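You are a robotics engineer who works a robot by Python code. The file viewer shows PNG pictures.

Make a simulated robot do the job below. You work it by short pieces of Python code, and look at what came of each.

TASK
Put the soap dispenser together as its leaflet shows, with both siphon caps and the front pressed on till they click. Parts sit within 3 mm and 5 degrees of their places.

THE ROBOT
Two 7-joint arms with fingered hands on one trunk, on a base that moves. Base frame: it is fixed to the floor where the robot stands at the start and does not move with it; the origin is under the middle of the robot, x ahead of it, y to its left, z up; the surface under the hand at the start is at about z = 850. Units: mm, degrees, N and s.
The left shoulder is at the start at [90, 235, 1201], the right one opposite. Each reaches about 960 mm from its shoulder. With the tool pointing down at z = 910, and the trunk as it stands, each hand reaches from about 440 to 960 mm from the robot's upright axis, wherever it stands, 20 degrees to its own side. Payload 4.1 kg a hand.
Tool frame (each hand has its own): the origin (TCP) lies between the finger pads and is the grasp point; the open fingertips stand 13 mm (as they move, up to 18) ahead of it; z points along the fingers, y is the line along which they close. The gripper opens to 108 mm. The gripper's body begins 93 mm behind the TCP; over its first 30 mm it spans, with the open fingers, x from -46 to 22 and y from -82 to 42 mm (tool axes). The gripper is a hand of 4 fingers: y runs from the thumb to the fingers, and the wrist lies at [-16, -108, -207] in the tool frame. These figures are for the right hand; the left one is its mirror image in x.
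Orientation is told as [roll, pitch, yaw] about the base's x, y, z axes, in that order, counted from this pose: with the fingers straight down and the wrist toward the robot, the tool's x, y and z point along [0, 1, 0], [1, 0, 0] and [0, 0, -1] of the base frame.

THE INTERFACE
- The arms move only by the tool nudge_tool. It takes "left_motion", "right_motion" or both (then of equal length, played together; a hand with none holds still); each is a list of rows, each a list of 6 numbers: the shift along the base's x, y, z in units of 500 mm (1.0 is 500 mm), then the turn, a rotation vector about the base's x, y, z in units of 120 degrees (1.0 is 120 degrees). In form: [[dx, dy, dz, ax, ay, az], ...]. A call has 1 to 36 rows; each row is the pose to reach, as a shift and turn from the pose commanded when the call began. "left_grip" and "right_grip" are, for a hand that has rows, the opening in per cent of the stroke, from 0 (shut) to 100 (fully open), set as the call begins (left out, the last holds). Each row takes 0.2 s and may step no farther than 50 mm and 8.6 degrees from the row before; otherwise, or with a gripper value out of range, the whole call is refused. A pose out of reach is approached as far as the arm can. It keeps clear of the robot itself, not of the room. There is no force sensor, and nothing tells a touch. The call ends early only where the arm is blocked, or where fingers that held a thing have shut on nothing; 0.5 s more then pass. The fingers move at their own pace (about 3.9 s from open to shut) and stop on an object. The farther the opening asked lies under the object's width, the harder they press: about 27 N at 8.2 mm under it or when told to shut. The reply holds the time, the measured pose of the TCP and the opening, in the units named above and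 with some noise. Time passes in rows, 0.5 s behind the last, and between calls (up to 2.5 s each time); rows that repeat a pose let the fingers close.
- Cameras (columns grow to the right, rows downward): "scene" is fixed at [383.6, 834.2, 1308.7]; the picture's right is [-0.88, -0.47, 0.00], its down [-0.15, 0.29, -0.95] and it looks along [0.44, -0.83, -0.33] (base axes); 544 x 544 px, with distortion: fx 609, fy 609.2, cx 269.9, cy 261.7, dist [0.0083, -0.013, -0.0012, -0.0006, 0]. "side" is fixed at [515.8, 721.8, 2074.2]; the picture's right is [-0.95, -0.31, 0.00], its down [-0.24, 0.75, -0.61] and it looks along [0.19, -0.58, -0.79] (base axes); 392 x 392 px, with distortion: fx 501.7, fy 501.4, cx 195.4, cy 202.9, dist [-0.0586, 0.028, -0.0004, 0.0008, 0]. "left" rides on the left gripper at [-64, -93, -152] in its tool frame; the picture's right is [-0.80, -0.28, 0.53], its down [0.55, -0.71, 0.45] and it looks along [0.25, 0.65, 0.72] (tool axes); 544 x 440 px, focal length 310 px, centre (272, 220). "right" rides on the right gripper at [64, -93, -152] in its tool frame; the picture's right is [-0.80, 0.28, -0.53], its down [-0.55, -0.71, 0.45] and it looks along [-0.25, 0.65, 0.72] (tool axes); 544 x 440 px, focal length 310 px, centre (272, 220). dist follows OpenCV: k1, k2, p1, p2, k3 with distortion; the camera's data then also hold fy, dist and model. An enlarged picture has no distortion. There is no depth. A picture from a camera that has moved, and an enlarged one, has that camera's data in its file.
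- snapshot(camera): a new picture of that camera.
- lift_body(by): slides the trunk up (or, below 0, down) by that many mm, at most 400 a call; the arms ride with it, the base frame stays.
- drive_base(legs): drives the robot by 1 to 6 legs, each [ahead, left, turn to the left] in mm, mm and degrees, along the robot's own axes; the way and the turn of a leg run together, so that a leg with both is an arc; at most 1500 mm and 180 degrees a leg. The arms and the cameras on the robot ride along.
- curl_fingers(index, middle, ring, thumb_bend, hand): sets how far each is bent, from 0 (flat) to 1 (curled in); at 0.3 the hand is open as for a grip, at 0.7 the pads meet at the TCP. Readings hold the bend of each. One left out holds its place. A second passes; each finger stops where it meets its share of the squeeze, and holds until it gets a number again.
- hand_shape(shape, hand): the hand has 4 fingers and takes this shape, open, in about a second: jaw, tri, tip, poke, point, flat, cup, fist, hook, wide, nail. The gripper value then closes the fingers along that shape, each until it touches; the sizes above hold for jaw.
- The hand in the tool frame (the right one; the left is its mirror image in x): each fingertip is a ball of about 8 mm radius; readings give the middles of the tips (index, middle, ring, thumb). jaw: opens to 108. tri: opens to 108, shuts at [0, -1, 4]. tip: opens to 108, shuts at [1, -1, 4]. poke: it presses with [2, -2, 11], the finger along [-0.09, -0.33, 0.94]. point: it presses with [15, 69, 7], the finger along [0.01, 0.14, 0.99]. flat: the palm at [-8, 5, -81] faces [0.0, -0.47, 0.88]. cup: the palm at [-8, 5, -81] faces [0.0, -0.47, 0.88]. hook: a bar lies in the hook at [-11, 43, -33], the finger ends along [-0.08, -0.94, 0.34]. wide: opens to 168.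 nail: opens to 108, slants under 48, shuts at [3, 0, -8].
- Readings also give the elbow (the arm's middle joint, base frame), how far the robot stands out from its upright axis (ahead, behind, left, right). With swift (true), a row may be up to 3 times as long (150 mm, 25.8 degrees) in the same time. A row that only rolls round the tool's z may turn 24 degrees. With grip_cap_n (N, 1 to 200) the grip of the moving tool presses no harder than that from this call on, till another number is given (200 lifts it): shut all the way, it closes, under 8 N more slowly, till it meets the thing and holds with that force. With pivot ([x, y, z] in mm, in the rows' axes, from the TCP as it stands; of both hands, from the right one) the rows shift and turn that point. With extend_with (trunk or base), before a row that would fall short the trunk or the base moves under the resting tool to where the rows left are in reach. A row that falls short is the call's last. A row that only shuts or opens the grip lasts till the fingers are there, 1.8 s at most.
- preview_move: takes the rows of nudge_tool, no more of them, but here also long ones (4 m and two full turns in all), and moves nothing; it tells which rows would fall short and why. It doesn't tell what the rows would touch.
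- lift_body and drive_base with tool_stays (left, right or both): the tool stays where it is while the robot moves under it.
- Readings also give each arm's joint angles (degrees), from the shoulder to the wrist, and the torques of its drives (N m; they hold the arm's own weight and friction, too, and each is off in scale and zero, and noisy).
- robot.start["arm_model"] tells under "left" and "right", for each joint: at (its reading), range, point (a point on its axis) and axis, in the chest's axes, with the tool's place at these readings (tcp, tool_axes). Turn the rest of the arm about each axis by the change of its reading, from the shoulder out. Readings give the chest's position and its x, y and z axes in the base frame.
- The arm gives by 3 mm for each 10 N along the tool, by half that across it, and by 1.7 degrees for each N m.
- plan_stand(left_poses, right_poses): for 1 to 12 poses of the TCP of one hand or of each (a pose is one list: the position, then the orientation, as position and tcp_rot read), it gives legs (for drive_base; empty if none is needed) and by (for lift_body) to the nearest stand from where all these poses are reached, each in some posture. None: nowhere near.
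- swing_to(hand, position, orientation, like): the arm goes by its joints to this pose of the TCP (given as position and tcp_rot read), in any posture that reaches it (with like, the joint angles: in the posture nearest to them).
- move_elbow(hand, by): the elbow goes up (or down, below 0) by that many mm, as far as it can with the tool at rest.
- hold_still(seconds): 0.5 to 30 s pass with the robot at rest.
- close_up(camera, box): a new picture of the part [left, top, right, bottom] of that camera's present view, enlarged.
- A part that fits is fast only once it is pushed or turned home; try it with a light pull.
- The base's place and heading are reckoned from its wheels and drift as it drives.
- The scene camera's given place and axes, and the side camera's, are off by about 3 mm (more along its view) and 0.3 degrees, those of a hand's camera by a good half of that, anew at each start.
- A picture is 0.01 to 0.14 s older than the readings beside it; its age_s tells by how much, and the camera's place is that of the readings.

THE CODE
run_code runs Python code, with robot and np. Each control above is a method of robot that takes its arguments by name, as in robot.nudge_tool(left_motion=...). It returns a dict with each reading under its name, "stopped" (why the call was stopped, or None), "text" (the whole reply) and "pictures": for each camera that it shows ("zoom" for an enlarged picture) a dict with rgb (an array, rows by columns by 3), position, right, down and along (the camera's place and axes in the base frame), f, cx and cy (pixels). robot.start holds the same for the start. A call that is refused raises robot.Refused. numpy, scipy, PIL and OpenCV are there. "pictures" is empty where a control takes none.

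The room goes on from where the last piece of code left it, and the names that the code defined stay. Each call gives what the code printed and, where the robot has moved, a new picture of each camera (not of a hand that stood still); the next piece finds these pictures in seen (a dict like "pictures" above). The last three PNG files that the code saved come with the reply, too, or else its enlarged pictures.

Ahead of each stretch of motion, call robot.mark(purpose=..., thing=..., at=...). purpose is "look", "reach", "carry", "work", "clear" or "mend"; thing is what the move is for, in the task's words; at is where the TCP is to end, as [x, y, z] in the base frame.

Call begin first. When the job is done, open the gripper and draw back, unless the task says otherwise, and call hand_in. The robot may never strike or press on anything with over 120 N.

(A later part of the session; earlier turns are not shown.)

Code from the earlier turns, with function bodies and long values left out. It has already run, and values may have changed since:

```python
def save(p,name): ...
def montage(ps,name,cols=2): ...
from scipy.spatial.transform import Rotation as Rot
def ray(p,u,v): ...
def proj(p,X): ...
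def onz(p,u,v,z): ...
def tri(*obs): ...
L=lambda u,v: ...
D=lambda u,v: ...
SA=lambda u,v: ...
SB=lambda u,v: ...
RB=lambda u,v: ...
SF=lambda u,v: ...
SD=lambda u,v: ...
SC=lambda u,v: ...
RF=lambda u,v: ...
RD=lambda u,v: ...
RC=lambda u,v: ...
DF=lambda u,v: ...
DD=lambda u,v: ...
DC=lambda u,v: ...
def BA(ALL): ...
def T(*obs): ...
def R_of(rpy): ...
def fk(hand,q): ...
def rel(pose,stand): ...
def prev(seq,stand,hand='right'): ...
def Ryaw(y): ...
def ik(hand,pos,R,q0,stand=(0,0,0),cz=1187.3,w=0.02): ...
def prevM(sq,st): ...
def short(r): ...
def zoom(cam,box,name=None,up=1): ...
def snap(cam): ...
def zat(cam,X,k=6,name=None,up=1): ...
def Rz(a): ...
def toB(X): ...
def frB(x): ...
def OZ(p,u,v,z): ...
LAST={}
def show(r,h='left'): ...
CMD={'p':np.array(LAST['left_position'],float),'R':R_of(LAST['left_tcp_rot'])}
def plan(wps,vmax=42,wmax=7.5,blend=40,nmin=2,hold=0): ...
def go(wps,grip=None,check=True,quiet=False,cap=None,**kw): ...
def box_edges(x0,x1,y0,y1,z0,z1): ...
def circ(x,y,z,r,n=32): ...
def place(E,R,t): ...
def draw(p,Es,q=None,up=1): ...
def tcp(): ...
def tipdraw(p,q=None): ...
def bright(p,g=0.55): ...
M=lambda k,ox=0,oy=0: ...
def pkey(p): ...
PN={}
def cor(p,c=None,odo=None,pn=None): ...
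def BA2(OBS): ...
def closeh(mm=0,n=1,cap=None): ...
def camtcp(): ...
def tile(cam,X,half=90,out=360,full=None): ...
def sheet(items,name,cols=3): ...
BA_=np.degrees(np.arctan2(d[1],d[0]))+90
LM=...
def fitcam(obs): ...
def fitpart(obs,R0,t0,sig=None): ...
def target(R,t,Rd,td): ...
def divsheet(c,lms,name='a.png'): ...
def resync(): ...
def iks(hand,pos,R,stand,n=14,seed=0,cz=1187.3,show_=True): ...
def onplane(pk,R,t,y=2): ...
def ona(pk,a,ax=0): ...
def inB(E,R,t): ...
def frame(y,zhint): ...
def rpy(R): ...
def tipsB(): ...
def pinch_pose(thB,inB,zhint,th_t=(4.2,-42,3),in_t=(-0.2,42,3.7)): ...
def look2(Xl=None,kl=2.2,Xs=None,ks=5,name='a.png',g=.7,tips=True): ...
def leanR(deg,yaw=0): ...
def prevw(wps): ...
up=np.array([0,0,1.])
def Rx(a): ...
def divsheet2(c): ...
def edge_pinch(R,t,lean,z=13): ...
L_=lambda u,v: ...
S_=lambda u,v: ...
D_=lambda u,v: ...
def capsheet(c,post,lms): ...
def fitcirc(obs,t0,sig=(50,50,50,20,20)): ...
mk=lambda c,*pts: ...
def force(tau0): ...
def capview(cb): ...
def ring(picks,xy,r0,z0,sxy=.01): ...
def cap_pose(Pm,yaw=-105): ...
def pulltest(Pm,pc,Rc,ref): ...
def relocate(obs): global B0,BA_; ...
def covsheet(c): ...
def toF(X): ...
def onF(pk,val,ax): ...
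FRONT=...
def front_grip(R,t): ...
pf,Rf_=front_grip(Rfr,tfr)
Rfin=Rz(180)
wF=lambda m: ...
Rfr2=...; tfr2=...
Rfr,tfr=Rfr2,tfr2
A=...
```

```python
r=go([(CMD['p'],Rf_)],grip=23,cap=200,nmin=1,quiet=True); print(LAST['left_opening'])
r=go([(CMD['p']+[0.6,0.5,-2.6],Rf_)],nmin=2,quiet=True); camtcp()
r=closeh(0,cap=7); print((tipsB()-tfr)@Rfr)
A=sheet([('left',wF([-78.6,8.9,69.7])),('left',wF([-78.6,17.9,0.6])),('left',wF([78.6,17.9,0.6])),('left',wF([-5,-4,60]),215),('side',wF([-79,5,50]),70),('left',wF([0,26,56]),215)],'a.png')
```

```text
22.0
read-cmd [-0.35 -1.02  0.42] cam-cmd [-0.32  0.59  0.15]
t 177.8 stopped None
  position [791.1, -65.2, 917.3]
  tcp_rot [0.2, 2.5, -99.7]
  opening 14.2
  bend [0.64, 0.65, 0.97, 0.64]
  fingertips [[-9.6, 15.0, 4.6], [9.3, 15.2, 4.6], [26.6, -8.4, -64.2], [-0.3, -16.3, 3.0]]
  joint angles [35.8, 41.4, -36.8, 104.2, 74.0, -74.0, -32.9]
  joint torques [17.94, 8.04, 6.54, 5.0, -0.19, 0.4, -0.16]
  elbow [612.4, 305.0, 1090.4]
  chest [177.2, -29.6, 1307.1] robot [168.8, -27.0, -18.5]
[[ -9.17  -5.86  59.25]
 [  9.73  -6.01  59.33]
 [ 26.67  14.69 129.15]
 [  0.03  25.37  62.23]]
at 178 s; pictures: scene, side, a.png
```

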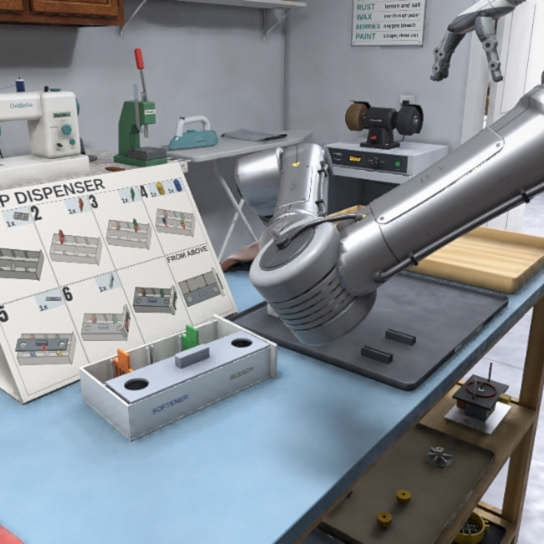

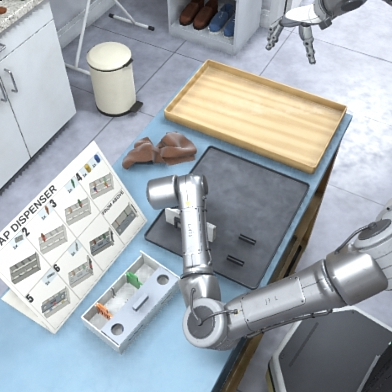

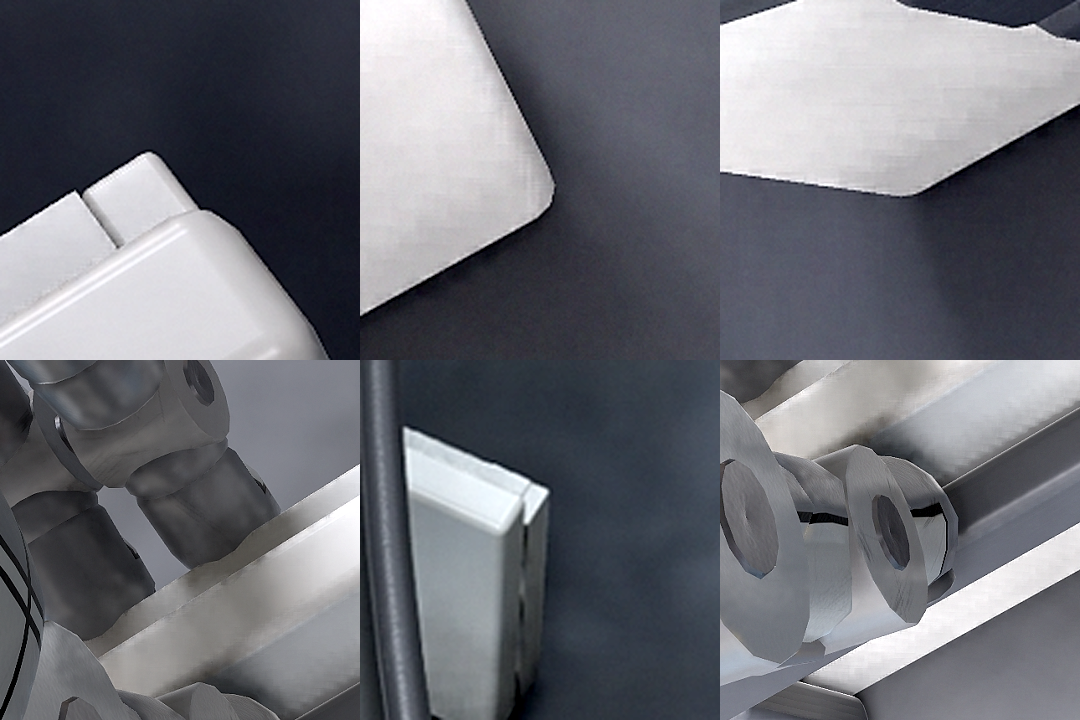

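```python
c=np.array([65,-232.4,14.]); tg=target(Rfr,tfr,Rfin,c); print(tg[0],rpy(tg[1]))
robot.mark(purpose='carry',thing='front',at=(tg[0]-[0,0,58]).tolist())
p0=CMD['p'].copy(); R0_=CMD['R'].copy()
r=go([(p0+[0,0,28],R0_),(p0+[6,55,70],Rz(135)@R0_),(tg[0]+[0,0,8],tg[1]),tg],vmax=20,wmax=6.6,blend=[12,25,4]); camtcp()
wF=lambda m:frB(Rfin@np.array(m,float)+c)
montage([zat('scene',wF([0,0,20]),4.5),zat('side',wF([0,0,20]),4)],'a.png')
```

```text
[815.28 100.14 978.61] [ 0.05  2.4  70.88]
30 rows; cmd [815.28 100.14 978.61]
t 184.2 stopped None
  position [813.9, 102.0, 978.8]
  tcp_rot [0.2, 2.6, 70.6]
  opening 13.1
  bend [0.64, 0.64, 1.0, 0.65]
  fingertips [[-9.6, 15.0, 4.6], [10.5, 14.3, 4.1], [26.8, -4.6, -70.7], [-0.3, -16.3, 3.0]]
  joint angles [61.8, 60.5, -76.4, 118.9, 63.1, -110.4, 160.2]
  joint torques [19.02, 9.0, 6.76, 1.41, -1.01, -0.9, -0.13]
  elbow [671.8, 338.3, 1259.0]
  chest [176.1, -28.7, 1305.1] robot [168.8, -27.0, -18.5]
read-cmd [-1.38  1.86  0.19] cam-cmd [-3.79  0.77  0.08]
at 184 s; pictures: scene, left, side, a.png
```

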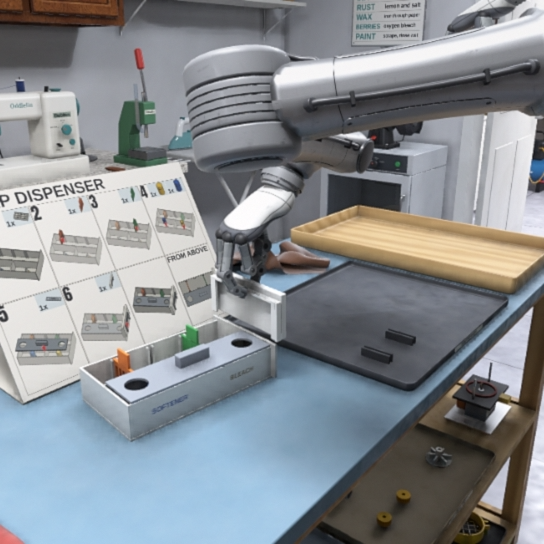

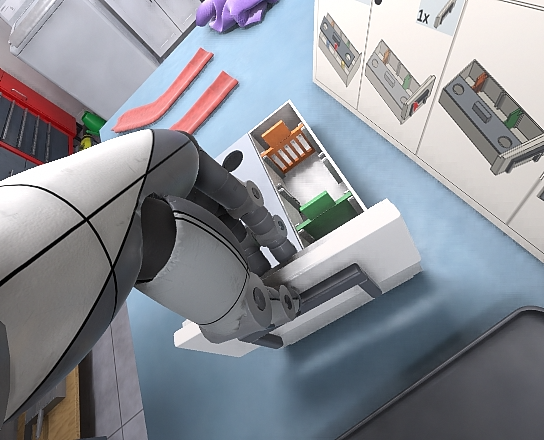

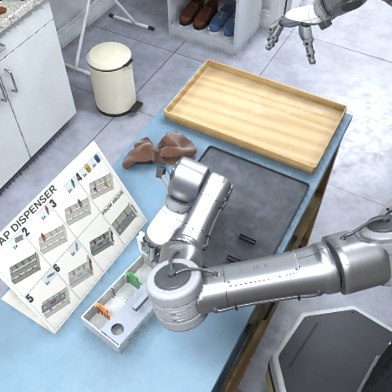

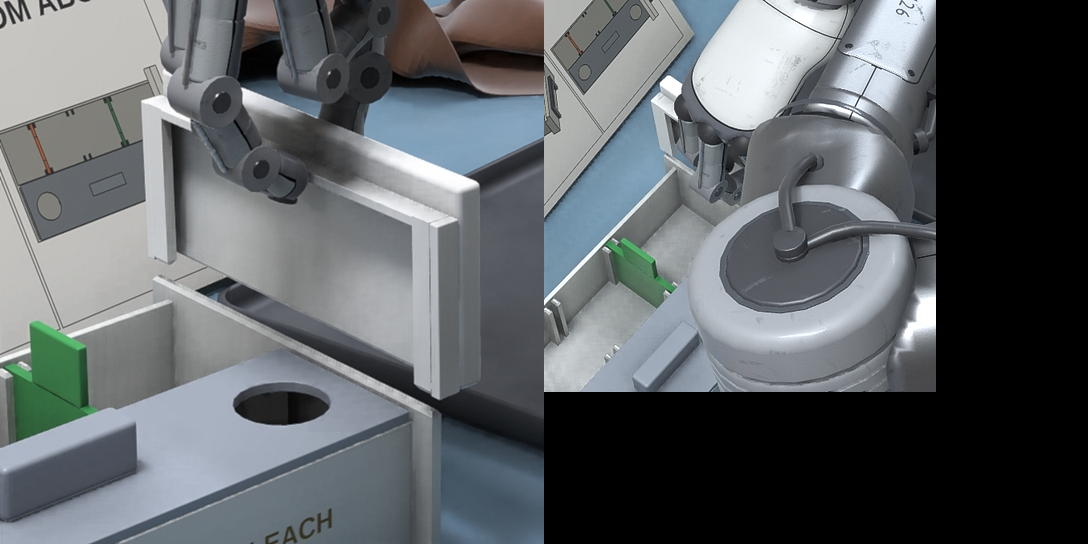

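```python
def frontsheet(c):
    w=lambda m:frB(Rfin@np.array(m,float)+c)
    A=sheet([('scene',w([75,6,-3]),60),('scene',w([-75,3,-3]),60),('scene',w([77,5,60]),55),('scene',w([-75,3,60]),55),('side',w([-75,3,-3]),36),('side',w([-77,3,60]),36),('left',w([-78,6,64]),100),('left',w([-78.6,17.9,0.6]),110),('left',w([78.6,17.9,0.6]),110)],'a.png')
    B=sheet([('left',frB(LM['rear far top'])),('left',frB(LM['mid rear'])),('left',frB([124,-165.3,-1.5])),('scene',frB(LM['rear near top']),50),('scene',frB(LM['rear far top']),50),('side',frB(LM['rear near top']),40)],'b.png')
    return A,B
A,Bq=frontsheet(c)
```

```text
at 184 s; pictures: a.png, b.png
```

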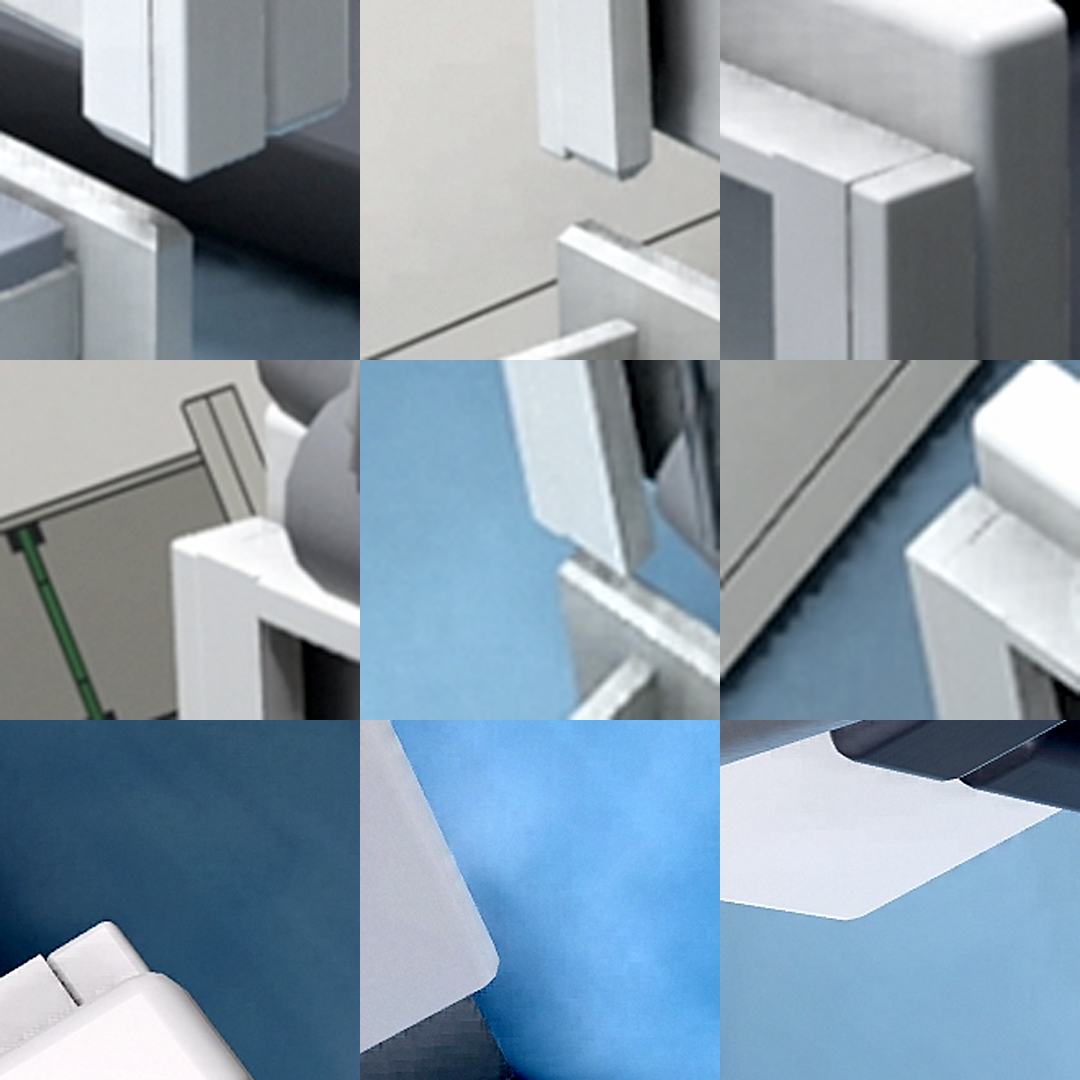

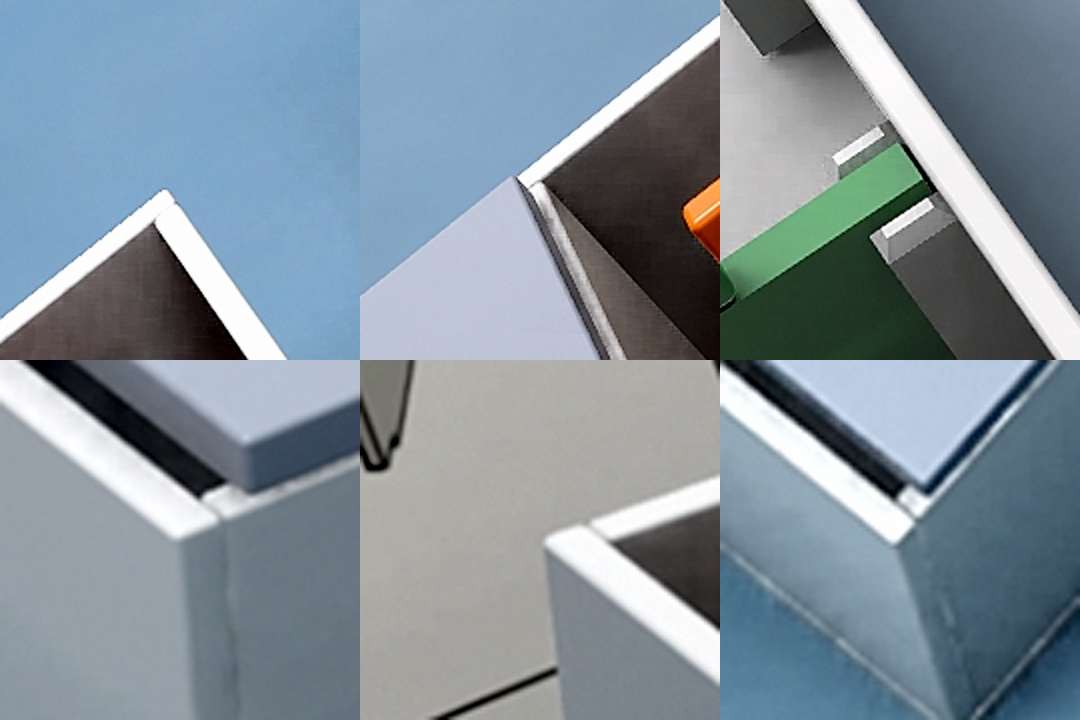

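```python
LM['far3b']=np.array([124.2,-169.4,-1.5]); LM['far3a']=np.array([124.2,-161.3,-1.5])
fitcam([('rear far top',Bq(165,188)),('mid rear',Bq(537,186)),('far3b',Bq(906,218)),('far3a',Bq(858,146))])
FP=dict(nb=[79,0.2,0.2],nseam=[75.15,0,60.3],nt=[78.9,0.2,60.1],ft=[-79,0.1,60.2],fb=[-79,0.1,0.2],fseam=[-75.15,0,60.3],pf=[-78.6,17.9,0.6],pn=[78.6,17.9,0.6])
R,t=fitpart([(FP['nb'],A(188,181)),(FP['nseam'],A(848,183)),(FP['nt'],A(886,202)),(FP['ft'],A(171,542)),(FP['fb'],A(541,148)),(FP['ft'],A(905,550)),(FP['fb'],A(532,516)),(FP['fseam'],A(43,954)),(FP['pf'],A(497,972)),(FP['pn'],A(851,920))],Rfin,c)
print(np.degrees(Rot.from_matrix(R@Rfin.T).as_rotvec()))
for m in ([75.15,6,0],[-75.15,6,0]): print('channel mouth',R@m+t)
def onP(pk,R,t,val,ax):
    p,u,v=pk; o,d=ray(cor(p),u,v); o=R.T@(toB(o)-t); d=R.T@Rz(BA_).T@d; return o+d*(val-o[ax])/d[ax]
x=onP(A(617,166),R,t,0,1); print('far lip',x,onP(A(651,150),R,t,x[0],0),onP(A(259,616),R,t,0,1),onP(A(303,680),R,t,x[0],0))
print('near block',onP(A(265,147),R,t,79,0),onP(A(934,152),R,t,75.15,0),onP(A(773,193),R,t,0,1))
print('flange near in',ona(A(157,250),4.7,2),'out',ona(A(192,236),4.7,2),'far in',ona(A(558,240),4.7,2),ona(A(558,574),4.7,2),toB(T(A(558,240),A(558,574))[0]))
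```

```text
cam fix [ 1.   -0.   -1.46  0.03  0.02  0.03] res px [ 3.  0. -7. -1.  1.  1. -0. -0.]
part t [  61.83 -234.48   14.17] rotvec [  0.98   1.45 178.81] res px [ 3.  1.  2.  2.  1. -0. -4. -1. -1.  1. -2. -2.  3. -0. -1.  3.  4. -2. -4. -4.] sd [0.09 0.13 0.1  0.16 0.06 0.06]
[-0.93  0.63 -1.19]
channel mouth [ -13.43 -238.92   15.08]
channel mouth [ 136.83 -242.04   13.46]
far lip [-66.97   0.     2.35] [-66.97   3.81   2.76] [-66.53   0.    57.13] [-66.97   4.35  50.33]
near block [79.    8.22  0.57] [75.15  8.15 60.51] [66.67  0.   57.07]
flange near in [  -8.85 -237.11    4.7 ] out [  -8.93 -240.93    4.7 ] far in [ 139.53 -237.02    4.7 ] [ 139.31 -236.47    4.7 ] [ 139.04 -236.51    5.01]
at 184 s; pictures: none, as the robot has not moved
```

```python
c=np.array([65.2,-232.8,9.]); tg=target(R,t,Rfin,c)
r=go([tg],vmax=3,wmax=1.5); camtcp()
A,Bq=frontsheet(c)
```

```text
5 rows; cmd [818.2   99.86 973.32]
t 185.5 stopped None
  position [816.6, 100.9, 971.6]
  tcp_rot [-0.1, 1.6, 71.9]
  opening 13.4
  bend [0.64, 0.64, 1.0, 0.65]
  fingertips [[-9.6, 15.0, 4.6], [10.5, 14.3, 4.1], [26.8, -4.6, -70.7], [-0.3, -16.3, 3.0]]
  joint angles [64.6, 60.0, -80.8, 117.6, 64.1, -108.3, 162.7]
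  joint torques [18.6, 7.64, 6.71, 0.89, -1.18, -0.95, -0.14]
  elbow [673.7, 332.7, 1268.0]
  chest [176.0, -28.8, 1304.7] robot [168.8, -27.0, -18.5]
read-cmd [-1.6   1.04 -1.72] cam-cmd [-2.02  0.   -0.96]
at 186 s; pictures: scene, left, side, a.png, b.png
```

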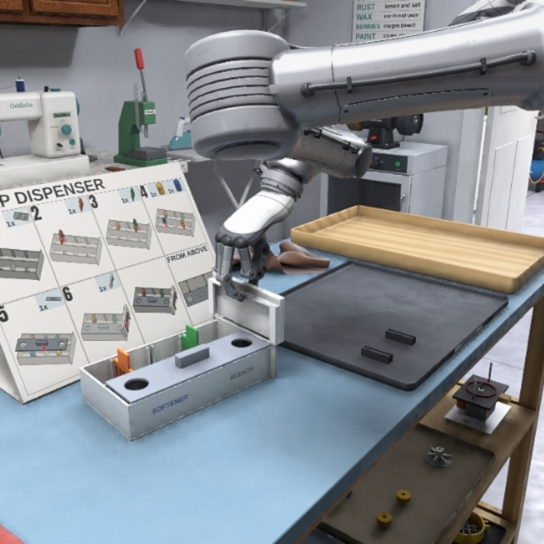

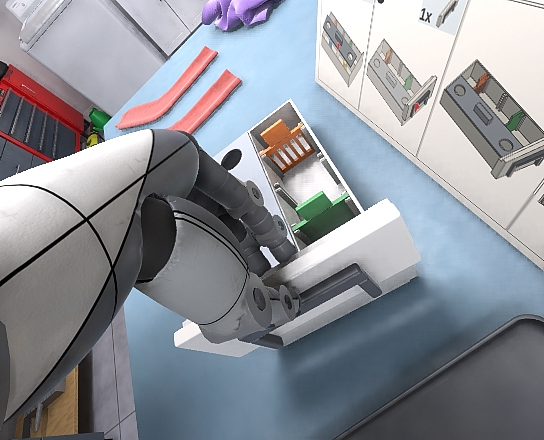

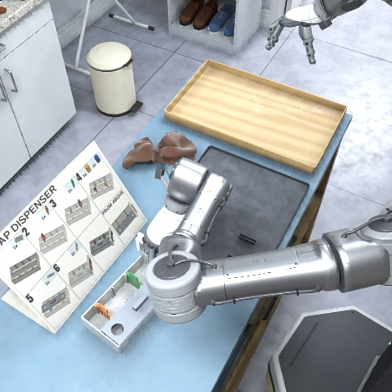

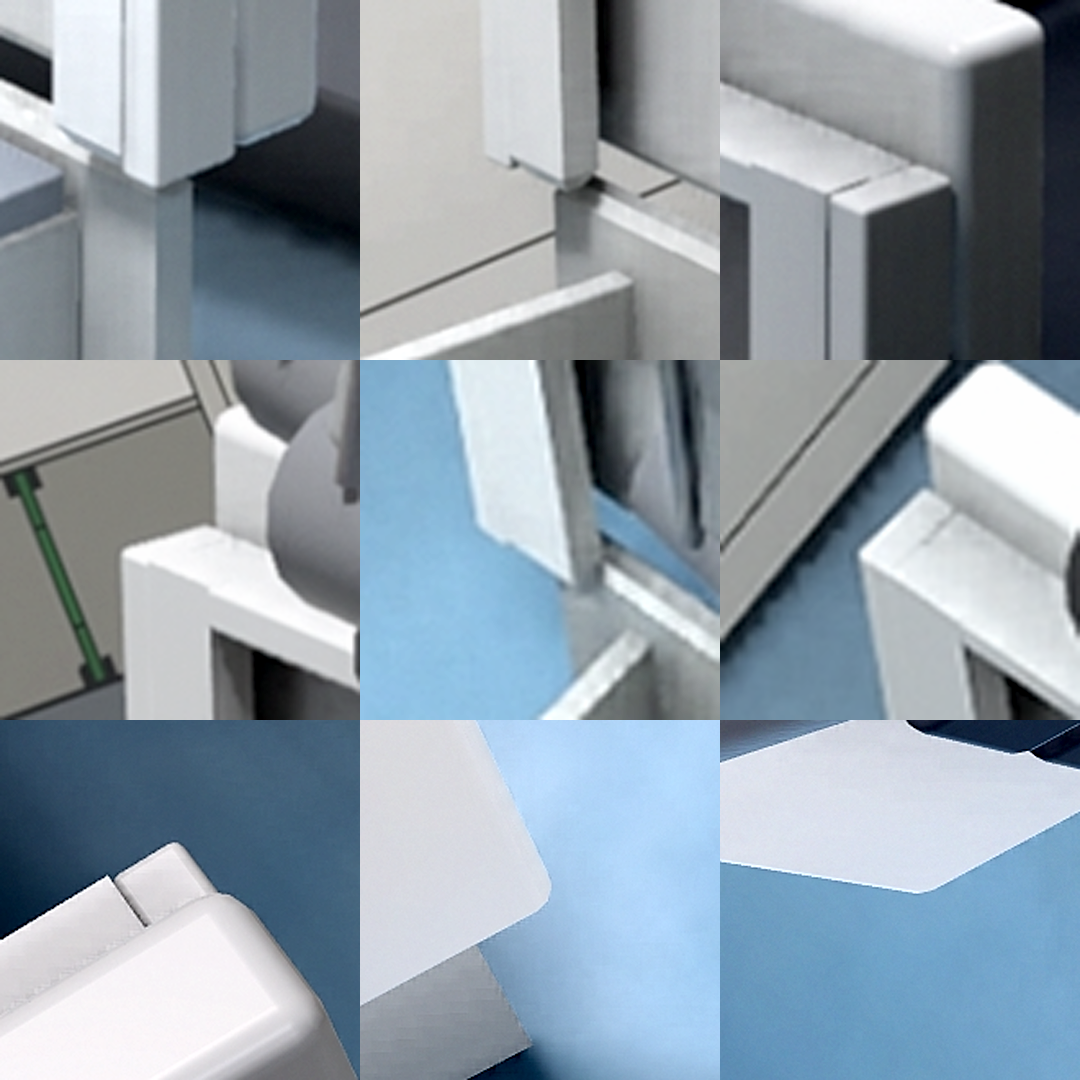

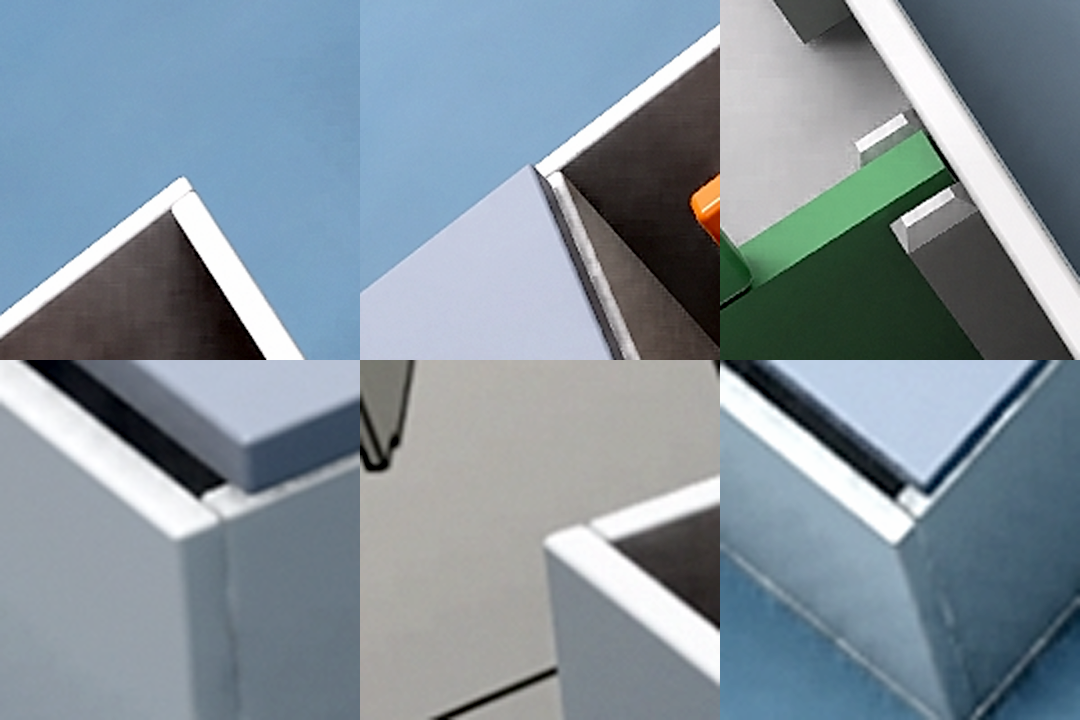

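```python
fitcam([('rear far top',Bq(185,176)),('mid rear',Bq(556,175)),('far3b',Bq(928,206)),('far3a',Bq(881,133))])
print('flange bottom far',ona(A(531,1044),-48.7,2))
R,t=fitpart([(FP['nb'],A(159,189)),(FP['nseam'],A(829,194)),(FP['nt'],A(865,212)),(FP['ft'],A(122,551)),(FP['fb'],A(486,158)),(FP['ft'],A(860,552)),(FP['fb'],A(478,524)),(FP['fseam'],A(109,875)),(FP['pf'],A(550,893)),(FP['pn'],A(924,893))],Rfin,c)
print(np.degrees(Rot.from_matrix(R@Rfin.T).as_rotvec()))
mm=[R@m+t for m in ([75.15,6,0],[-75.15,6,0])]; print(mm)
assert max(abs(m[1]+238.8) for m in mm)<1.6 and abs(t[0]-65.2)<1.8
tau0=np.array(LAST['left_joint torques'])
c=np.array([65.2,-232.8,-5.]); t1=target(R,t,Rfin,c+[0,0,12]); t2=target(R,t,Rfin,c)
r=go([t1,t2],vmax=3,wmax=1.5,blend=0.5); camtcp(); force(tau0)
wF=lambda m:frB(Rfin@np.array(m,float)+c)
montage([draw(zat('scene',wF([70,0,10]),9),[inB(FRONT,Rfin,c)]),draw(zat('scene',wF([-70,0,10]),9),[inB(FRONT,Rfin,c)])],'a.png')
```

```text
cam fix [-0.22  0.77 -1.36 -0.02 -0.07 -0.03] res px [ 1. -0. -8.  0.  1.  1.  1. -1.]
flange bottom far [ 139.14 -240.42  -48.7 ]
part t [  65.77 -233.26    7.65] rotvec [  -0.26   -0.31 -179.88] res px [ 4.  1.  1.  1.  3.  0. -4. -2. -1. -1. -2. -0.  3.  1.  1.  2.  3. -0. -2. -5.] sd [0.09 0.13 0.1  0.16 0.06 0.07]
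[-0.2   0.17  0.12]
[array([  -9.37, -239.42,    7.89]), array([ 140.93, -239.11,    7.45])]
7 rows; cmd [817.54 100.34 960.65]
t 187.4 stopped None
  position [817.3, 100.7, 960.2]
  tcp_rot [-0.6, 1.3, 72.0]
  opening 14.3
  bend [0.64, 0.64, 1.0, 0.64]
  fingertips [[-9.5, 13.9, 5.2], [10.5, 14.3, 4.1], [26.8, -4.6, -70.7], [-0.3, -16.3, 3.0]]
  joint angles [63.6, 59.2, -81.6, 116.9, 62.5, -107.9, 163.0]
  joint torques [18.62, 9.04, 6.83, 1.43, -1.11, -0.93, -0.08]
  elbow [676.6, 330.5, 1260.8]
  chest [176.1, -28.8, 1304.7] robot [168.8, -27.0, -18.5]
read-cmd [-0.24  0.36 -0.45] cam-cmd [-0.04 -0.59 -0.87]
force on the world (chest axes) [-2.35  1.1   2.54]
at 187 s; pictures: scene, left, side, a.png
```

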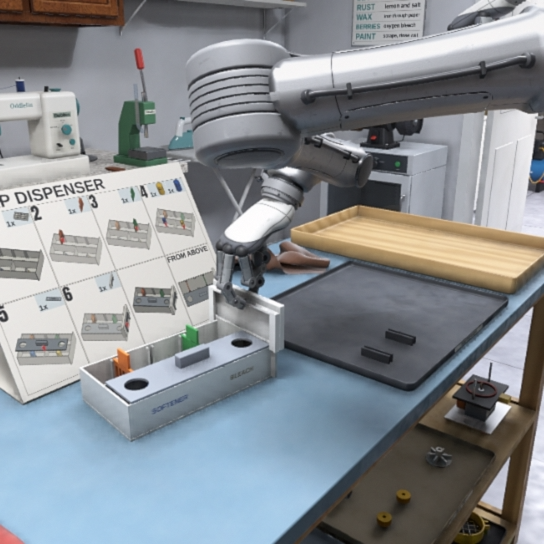

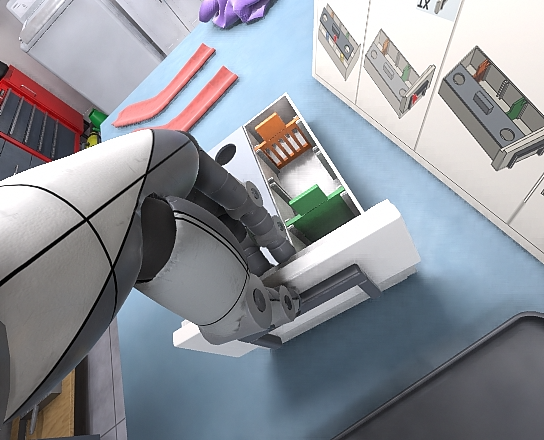

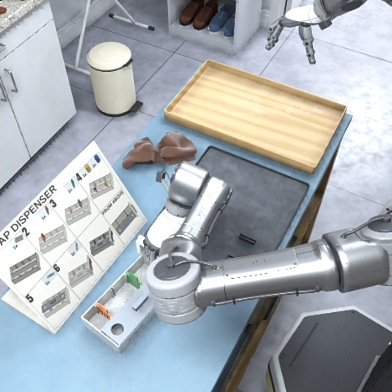

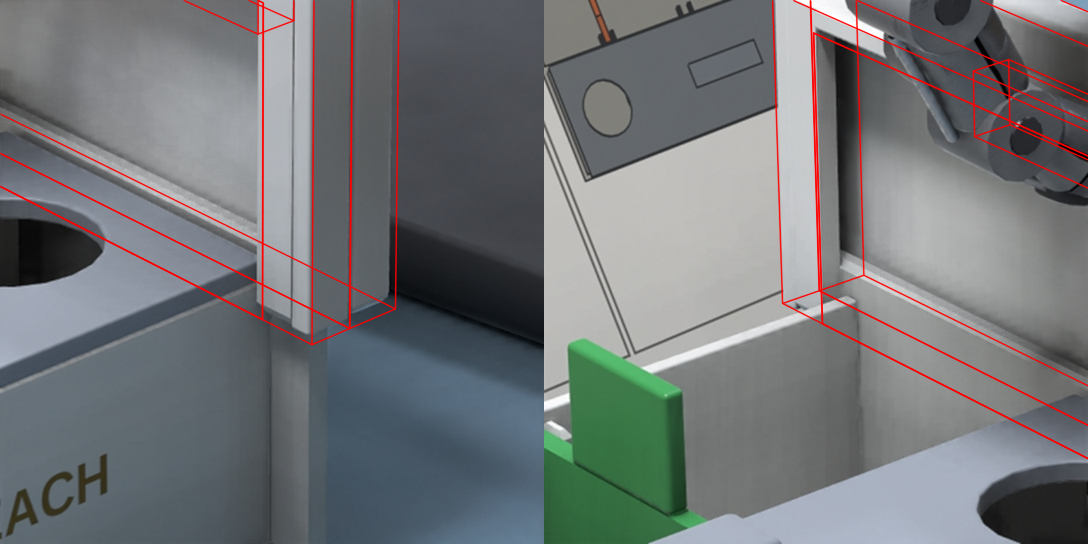

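```python
r=go([(CMD['p']+[-0.5,0,-38],CMD['R'])],vmax=6); camtcp(); force(tau0)
c=np.array([65.2,-232.8,-42.5]); wF=lambda m:frB(Rfin@np.array(m,float)+c)
p1=draw(zat('scene',wF([20,0,40]),5),[inB(FRONT,Rfin,c)])
assert abs(LAST['left_position'][2]-CMD['p'][2])<3
robot.mark(purpose='clear',thing='front',at=(CMD['p']+[0,0,35]).tolist())
r=closeh(30,cap=200)
c=np.array([65.2,-232.8,-48.7])
p2=zat('scene',wF([20,0,40]),5)
def fronttiles(): return [tile('scene',frB([-13,-238,-48]),60),tile('scene',frB([-12,-236,11]),60),tile('scene',frB([140,-236,9]),60)]
ft0=fronttiles(); montage([p1,p2],'a.png'); montage(ft0,'b.png',3)
```

```text
9 rows; cmd [817.04 100.34 922.65]
t 189.7 stopped None
  position [816.7, 100.7, 921.6]
  tcp_rot [-0.6, 1.3, 72.0]
  opening 14.6
  bend [0.64, 0.64, 1.0, 0.64]
  fingertips [[-10.4, 15.0, 4.5], [10.6, 15.3, 4.4], [26.8, -4.6, -70.7], [-0.3, -16.3, 3.0]]
  joint angles [60.5, 56.9, -83.3, 113.8, 58.6, -105.4, 163.2]
  joint torques [19.42, 7.75, 7.18, 1.78, -1.08, -0.81, -0.1]
  elbow [674.6, 324.1, 1237.0]
  chest [176.0, -28.7, 1304.7] robot [168.8, -27.0, -18.5]
read-cmd [-0.34  0.36 -1.05] cam-cmd [-2.04 -1.79 -2.27]
force on the world (chest axes) [-1.8  -0.89  2.95]
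t 191.1 stopped None
  position [816.0, 99.8, 921.4]
  tcp_rot [-0.5, 1.3, 71.9]
  opening 27.7
  bend [0.58, 0.58, 0.95, 0.6]
  fingertips [[-9.3, 23.0, 4.9], [9.6, 23.3, 4.8], [27.2, -7.3, -60.7], [1.1, -22.3, 2.7]]
  joint angles [60.6, 56.9, -83.2, 113.8, 58.6, -105.4, 163.2]
  joint torques [18.56, 8.88, 6.43, 1.64, -1.0, -0.86, -0.09]
  elbow [674.6, 324.1, 1237.0]
  chest [175.9, -28.8, 1304.7] robot [168.8, -27.0, -18.5]
at 191 s; pictures: scene, left, side, a.png, b.png
```

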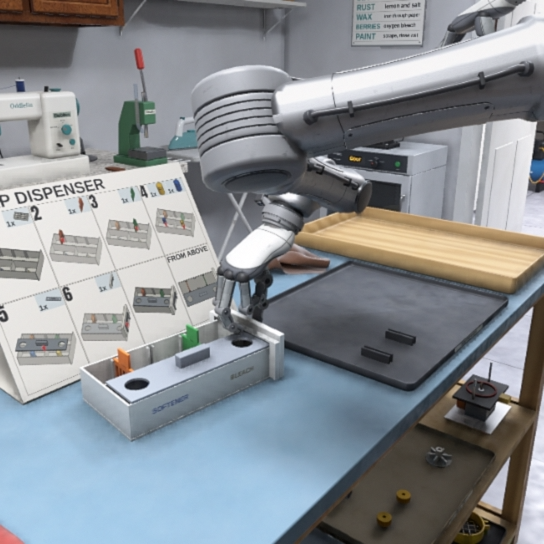

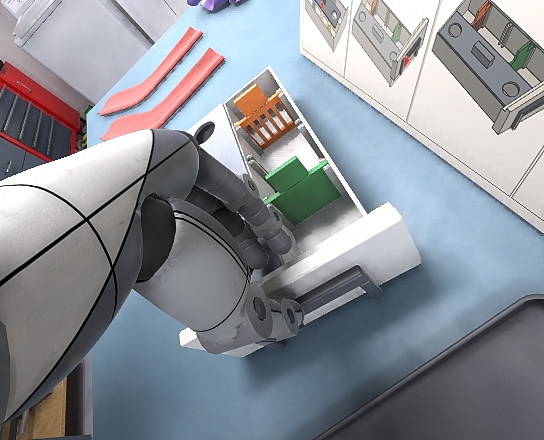

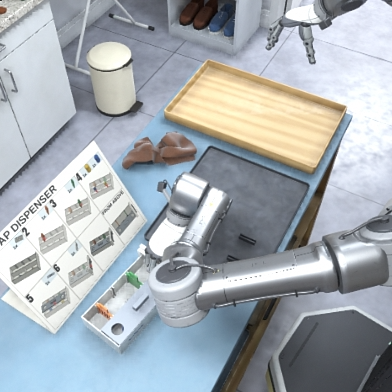

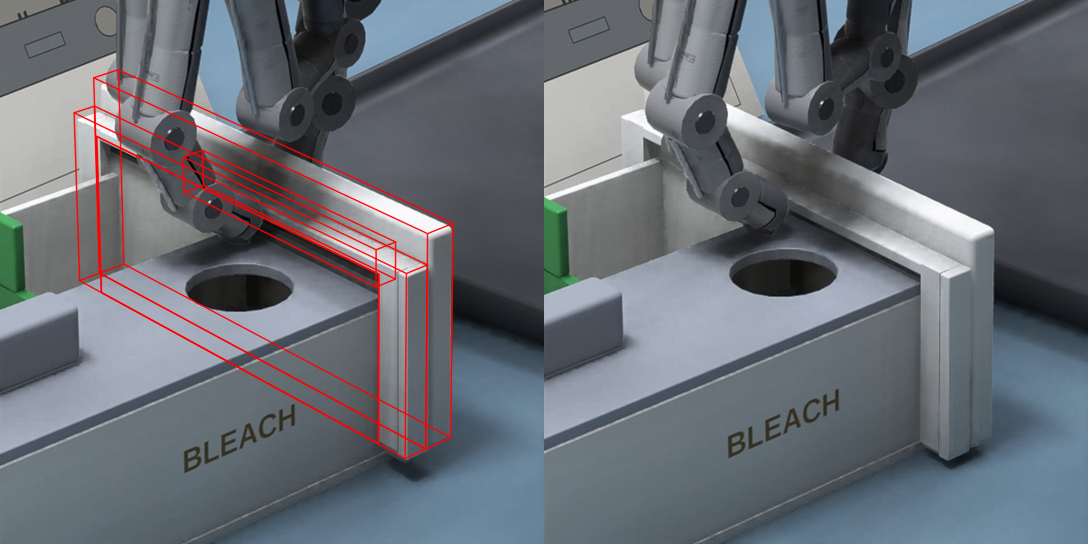

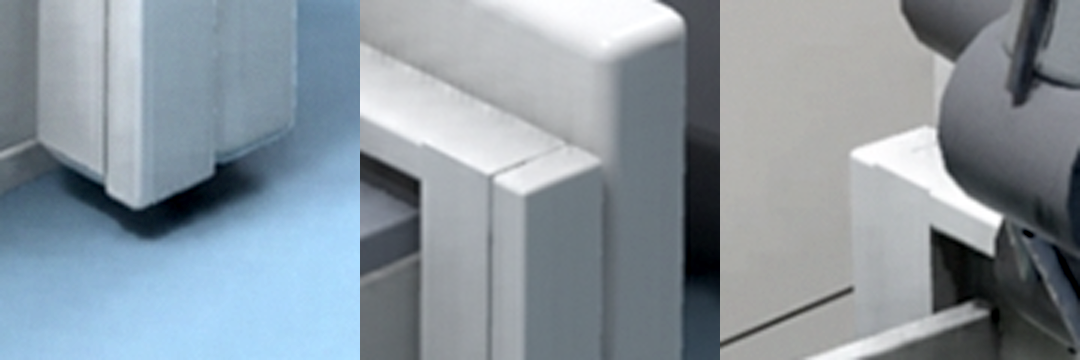

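```python
def fz(ft,pts):
    f=lambda u,v:(ft[int(u//360)],u%360,v)
    return fitpart([(FP[k],f(*p)) for k,p in pts.items()],Rfin,np.array([65.2,-232.8,-47.]),sig=[.5,.3,10,.3,3,.2])
R,t=fz(ft0,dict(nb=(139,209),nseam=(491,176),nt=(526,194),ft=(850,153)))
Rk=Ryaw(62); top=np.array([65.2,-245.4,t[2]+70.3]); pk=frB(top)-Rk@np.array([-3,-1.2,11.5])+[1,0,0]
prevw([(CMD['p']+[0,0,32],CMD['R']),(pk+[0,0,20],Rk),(pk-[0,0,12],Rk)])
robot.mark(purpose='reach',thing='front',at=pk.tolist())
r=go([(CMD['p']+[0,0,26],CMD['R']),(pk+[0,0,22],Rk)],vmax=14,blend=5,quiet=True)
r=robot.hand_shape(shape='poke',hand='left')
r=go([(pk+[0,0,5],Rk)],vmax=10); camtcp(); print(tipsB()[0],top)
pl=zat('left',frB(top),3); ps=zat('scene',frB(top),9)
montage([draw(dict(p,**tipdraw(bright(p,.8))),[inB(FRONT,R,t)]) for p in (pl,ps)],'a.png')
```

```text
part t [  65.26 -232.86  -48.92] rotvec [  0.2   -0.21 179.83] res px [ 2.  3.  1. -0. -1. -1. -2. -1.] sd [0.35 0.26 0.27 0.22 0.13 0.12]
every row is in reach
4 rows; cmd [813.94  99.65 938.27]
t 195.6 stopped None
  position [813.8, 99.3, 936.9]
  tcp_rot [0.1, 0.0, 62.0]
  opening 0.0
  bend [0.71, 0.93, 0.95, 1.0]
  fingertips [[-2.0, 0.5, 4.1], [10.0, -3.5, -51.2], [26.5, -7.3, -59.1], [-5.3, -3.0, -44.5]]
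  joint angles [61.8, 58.8, -85.3, 117.8, 54.2, -104.4, 156.1]
  joint torques [17.91, 7.53, 6.09, 1.5, -1.08, -0.78, -0.05]
  elbow [672.5, 331.4, 1249.8]
  chest [176.3, -30.4, 1307.7] robot [168.8, -27.0, -18.5]
read-cmd [-0.14 -0.35 -1.37] cam-cmd [-0.46 -0.63 -2.06]
[  65.4  -243.62   32.4 ] [  65.2  -245.4    21.38]
at 196 s; pictures: scene, left, side, a.png
```

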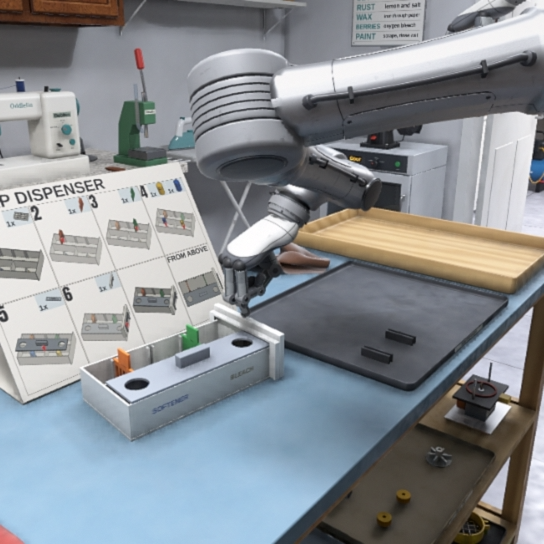

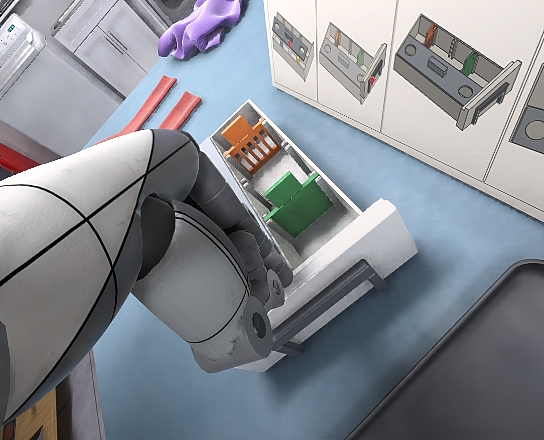

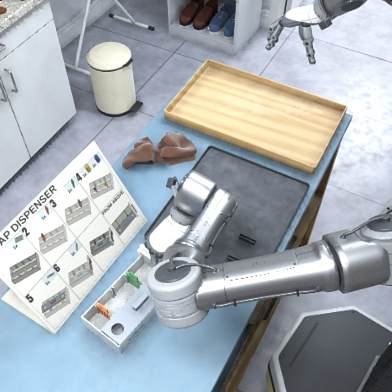

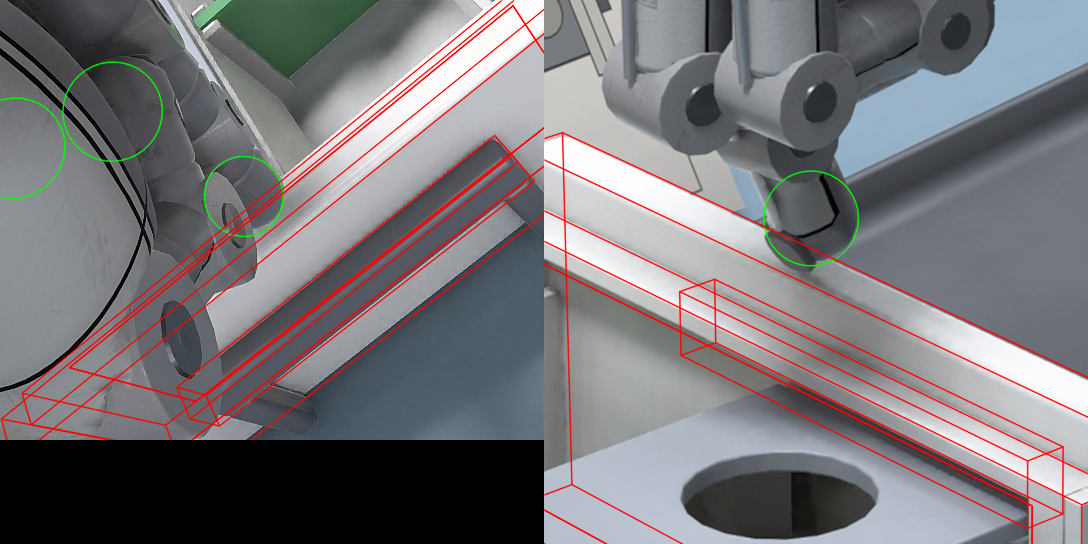

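```python
tau0=np.array(LAST['left_joint torques'])
def fronttiles(): return [tile('scene',frB([-13,-238,-48]),60),tile('scene',frB([-12,-236,11]),60),tile('scene',frB([140,-236,9]),60),tile('scene',frB([0,0,-50]),60)]
ft0=fronttiles()
pk2=pk+Rz(BA_)@np.array([0,-2.4,0])
robot.mark(purpose='work',thing='front',at=(pk2-[0,0,8]).tolist())
r=go([(pk2+[0,0,4.5],Rk),(pk2-[0,0,7.5],Rk)],vmax=3,blend=1); camtcp(); force(tau0); print(tipsB()[0])
ft1=fronttiles(); montage(ft0+ft1,'a.png',4); montage([zat('scene',frB(top),10)],'b.png',1)
```

```text
7 rows; cmd [813.15  97.38 925.77]
t 197.3 stopped None
  position [814.4, 98.9, 933.3]
  tcp_rot [-0.3, -0.3, 62.0]
  opening 0.0
  bend [0.71, 0.93, 0.95, 1.0]
  fingertips [[-3.2, -1.5, 2.9], [10.0, -3.5, -51.2], [26.5, -7.3, -59.1], [-5.3, -3.0, -44.5]]
  joint angles [61.3, 58.2, -85.4, 117.0, 53.4, -104.4, 156.3]
  joint torques [11.46, 2.44, 2.02, 1.3, 0.85, 1.95, -0.28]
  elbow [672.8, 331.3, 1247.4]
  chest [172.7, -28.9, 1308.7] robot [168.7, -26.9, -18.5]
read-cmd [1.25 1.52 7.53] cam-cmd [0.14 1.44 7.38]
force on the world (chest axes) [  2.99  -3.69 -17.86]
[  67.   -245.95   30.02]
at 197 s; pictures: scene, left, side, a.png, b.png
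```

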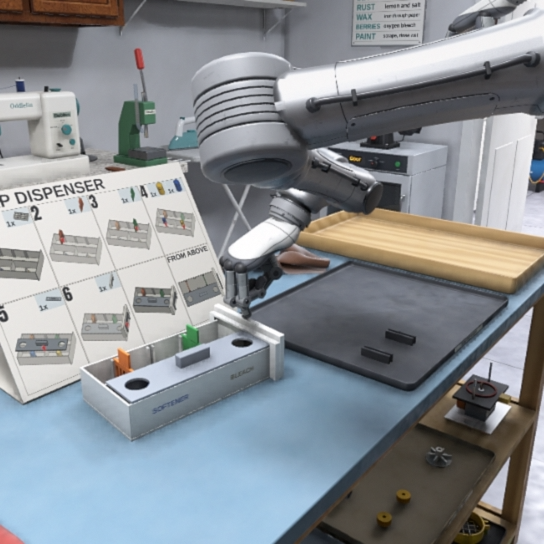

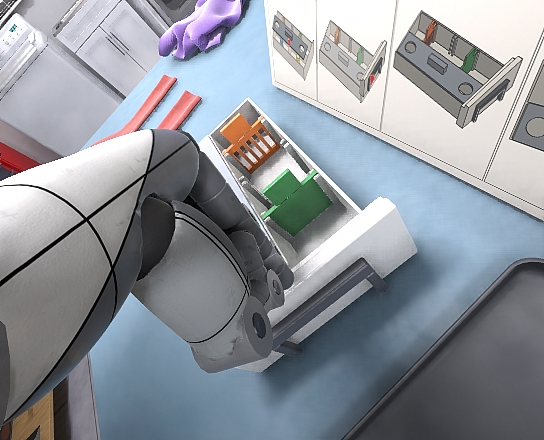

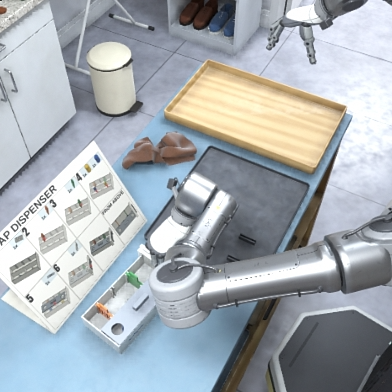

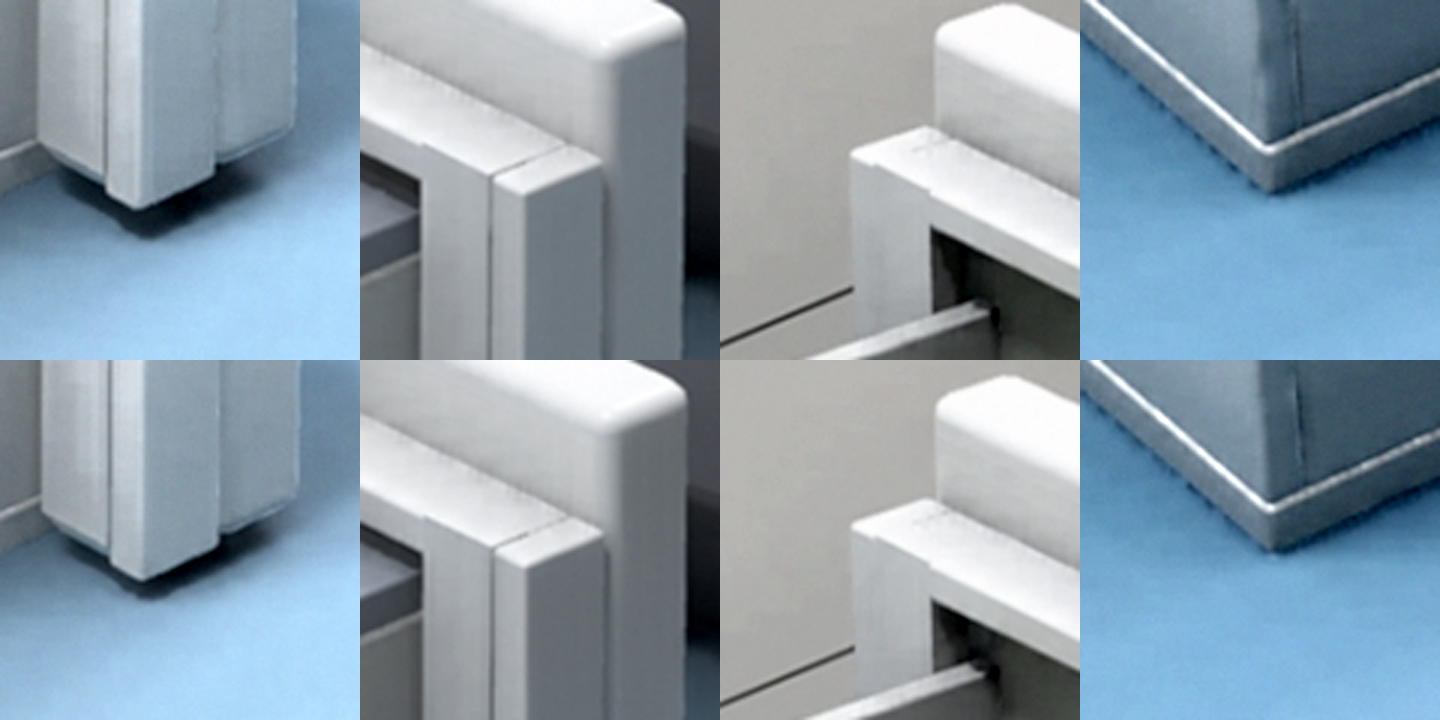

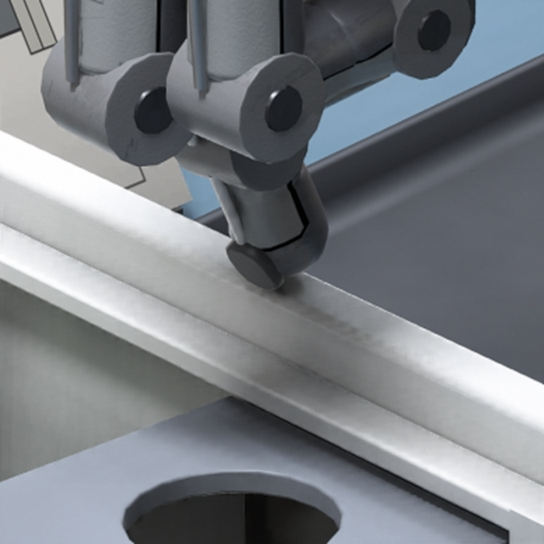

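```python
r=go([(pk2+[-0.5,-0.5,-11],Rk)],vmax=3,quiet=True); camtcp(); force(tau0)
ft2=fronttiles()
c=np.array([65.2,-232.9,-50.3])
pg_,Rg_=pinch_pose(Rfin@np.array([0,25.7,67.3])+c,Rfin@np.array([0,2.0,68.3])+c,-up,th_t=(0,-11,3.8),in_t=(0,11,4.8)); pg_=pg_+[0.8,-0.3,1]; print(pg_,rpy(Rg_))
robot.mark(purpose='reach',thing='front',at=pg_.tolist())
r=go([(pk2+[0,0,12],Rk),(pg_+[0,0,32],Rg_)],vmax=10,blend=6,quiet=True)
ft3=fronttiles(); montage(ft1+ft2+ft3,'a.png',4)
```

```text
read-cmd [ 0.85  0.62 10.43] cam-cmd [-1.13 -0.25 10.14]
force on the world (chest axes) [  2.5   -3.94 -23.87]
[815.26  95.25 923.18] [ 0.   -5.02 70.88]
at 200 s; pictures: scene, left, side, a.png
```

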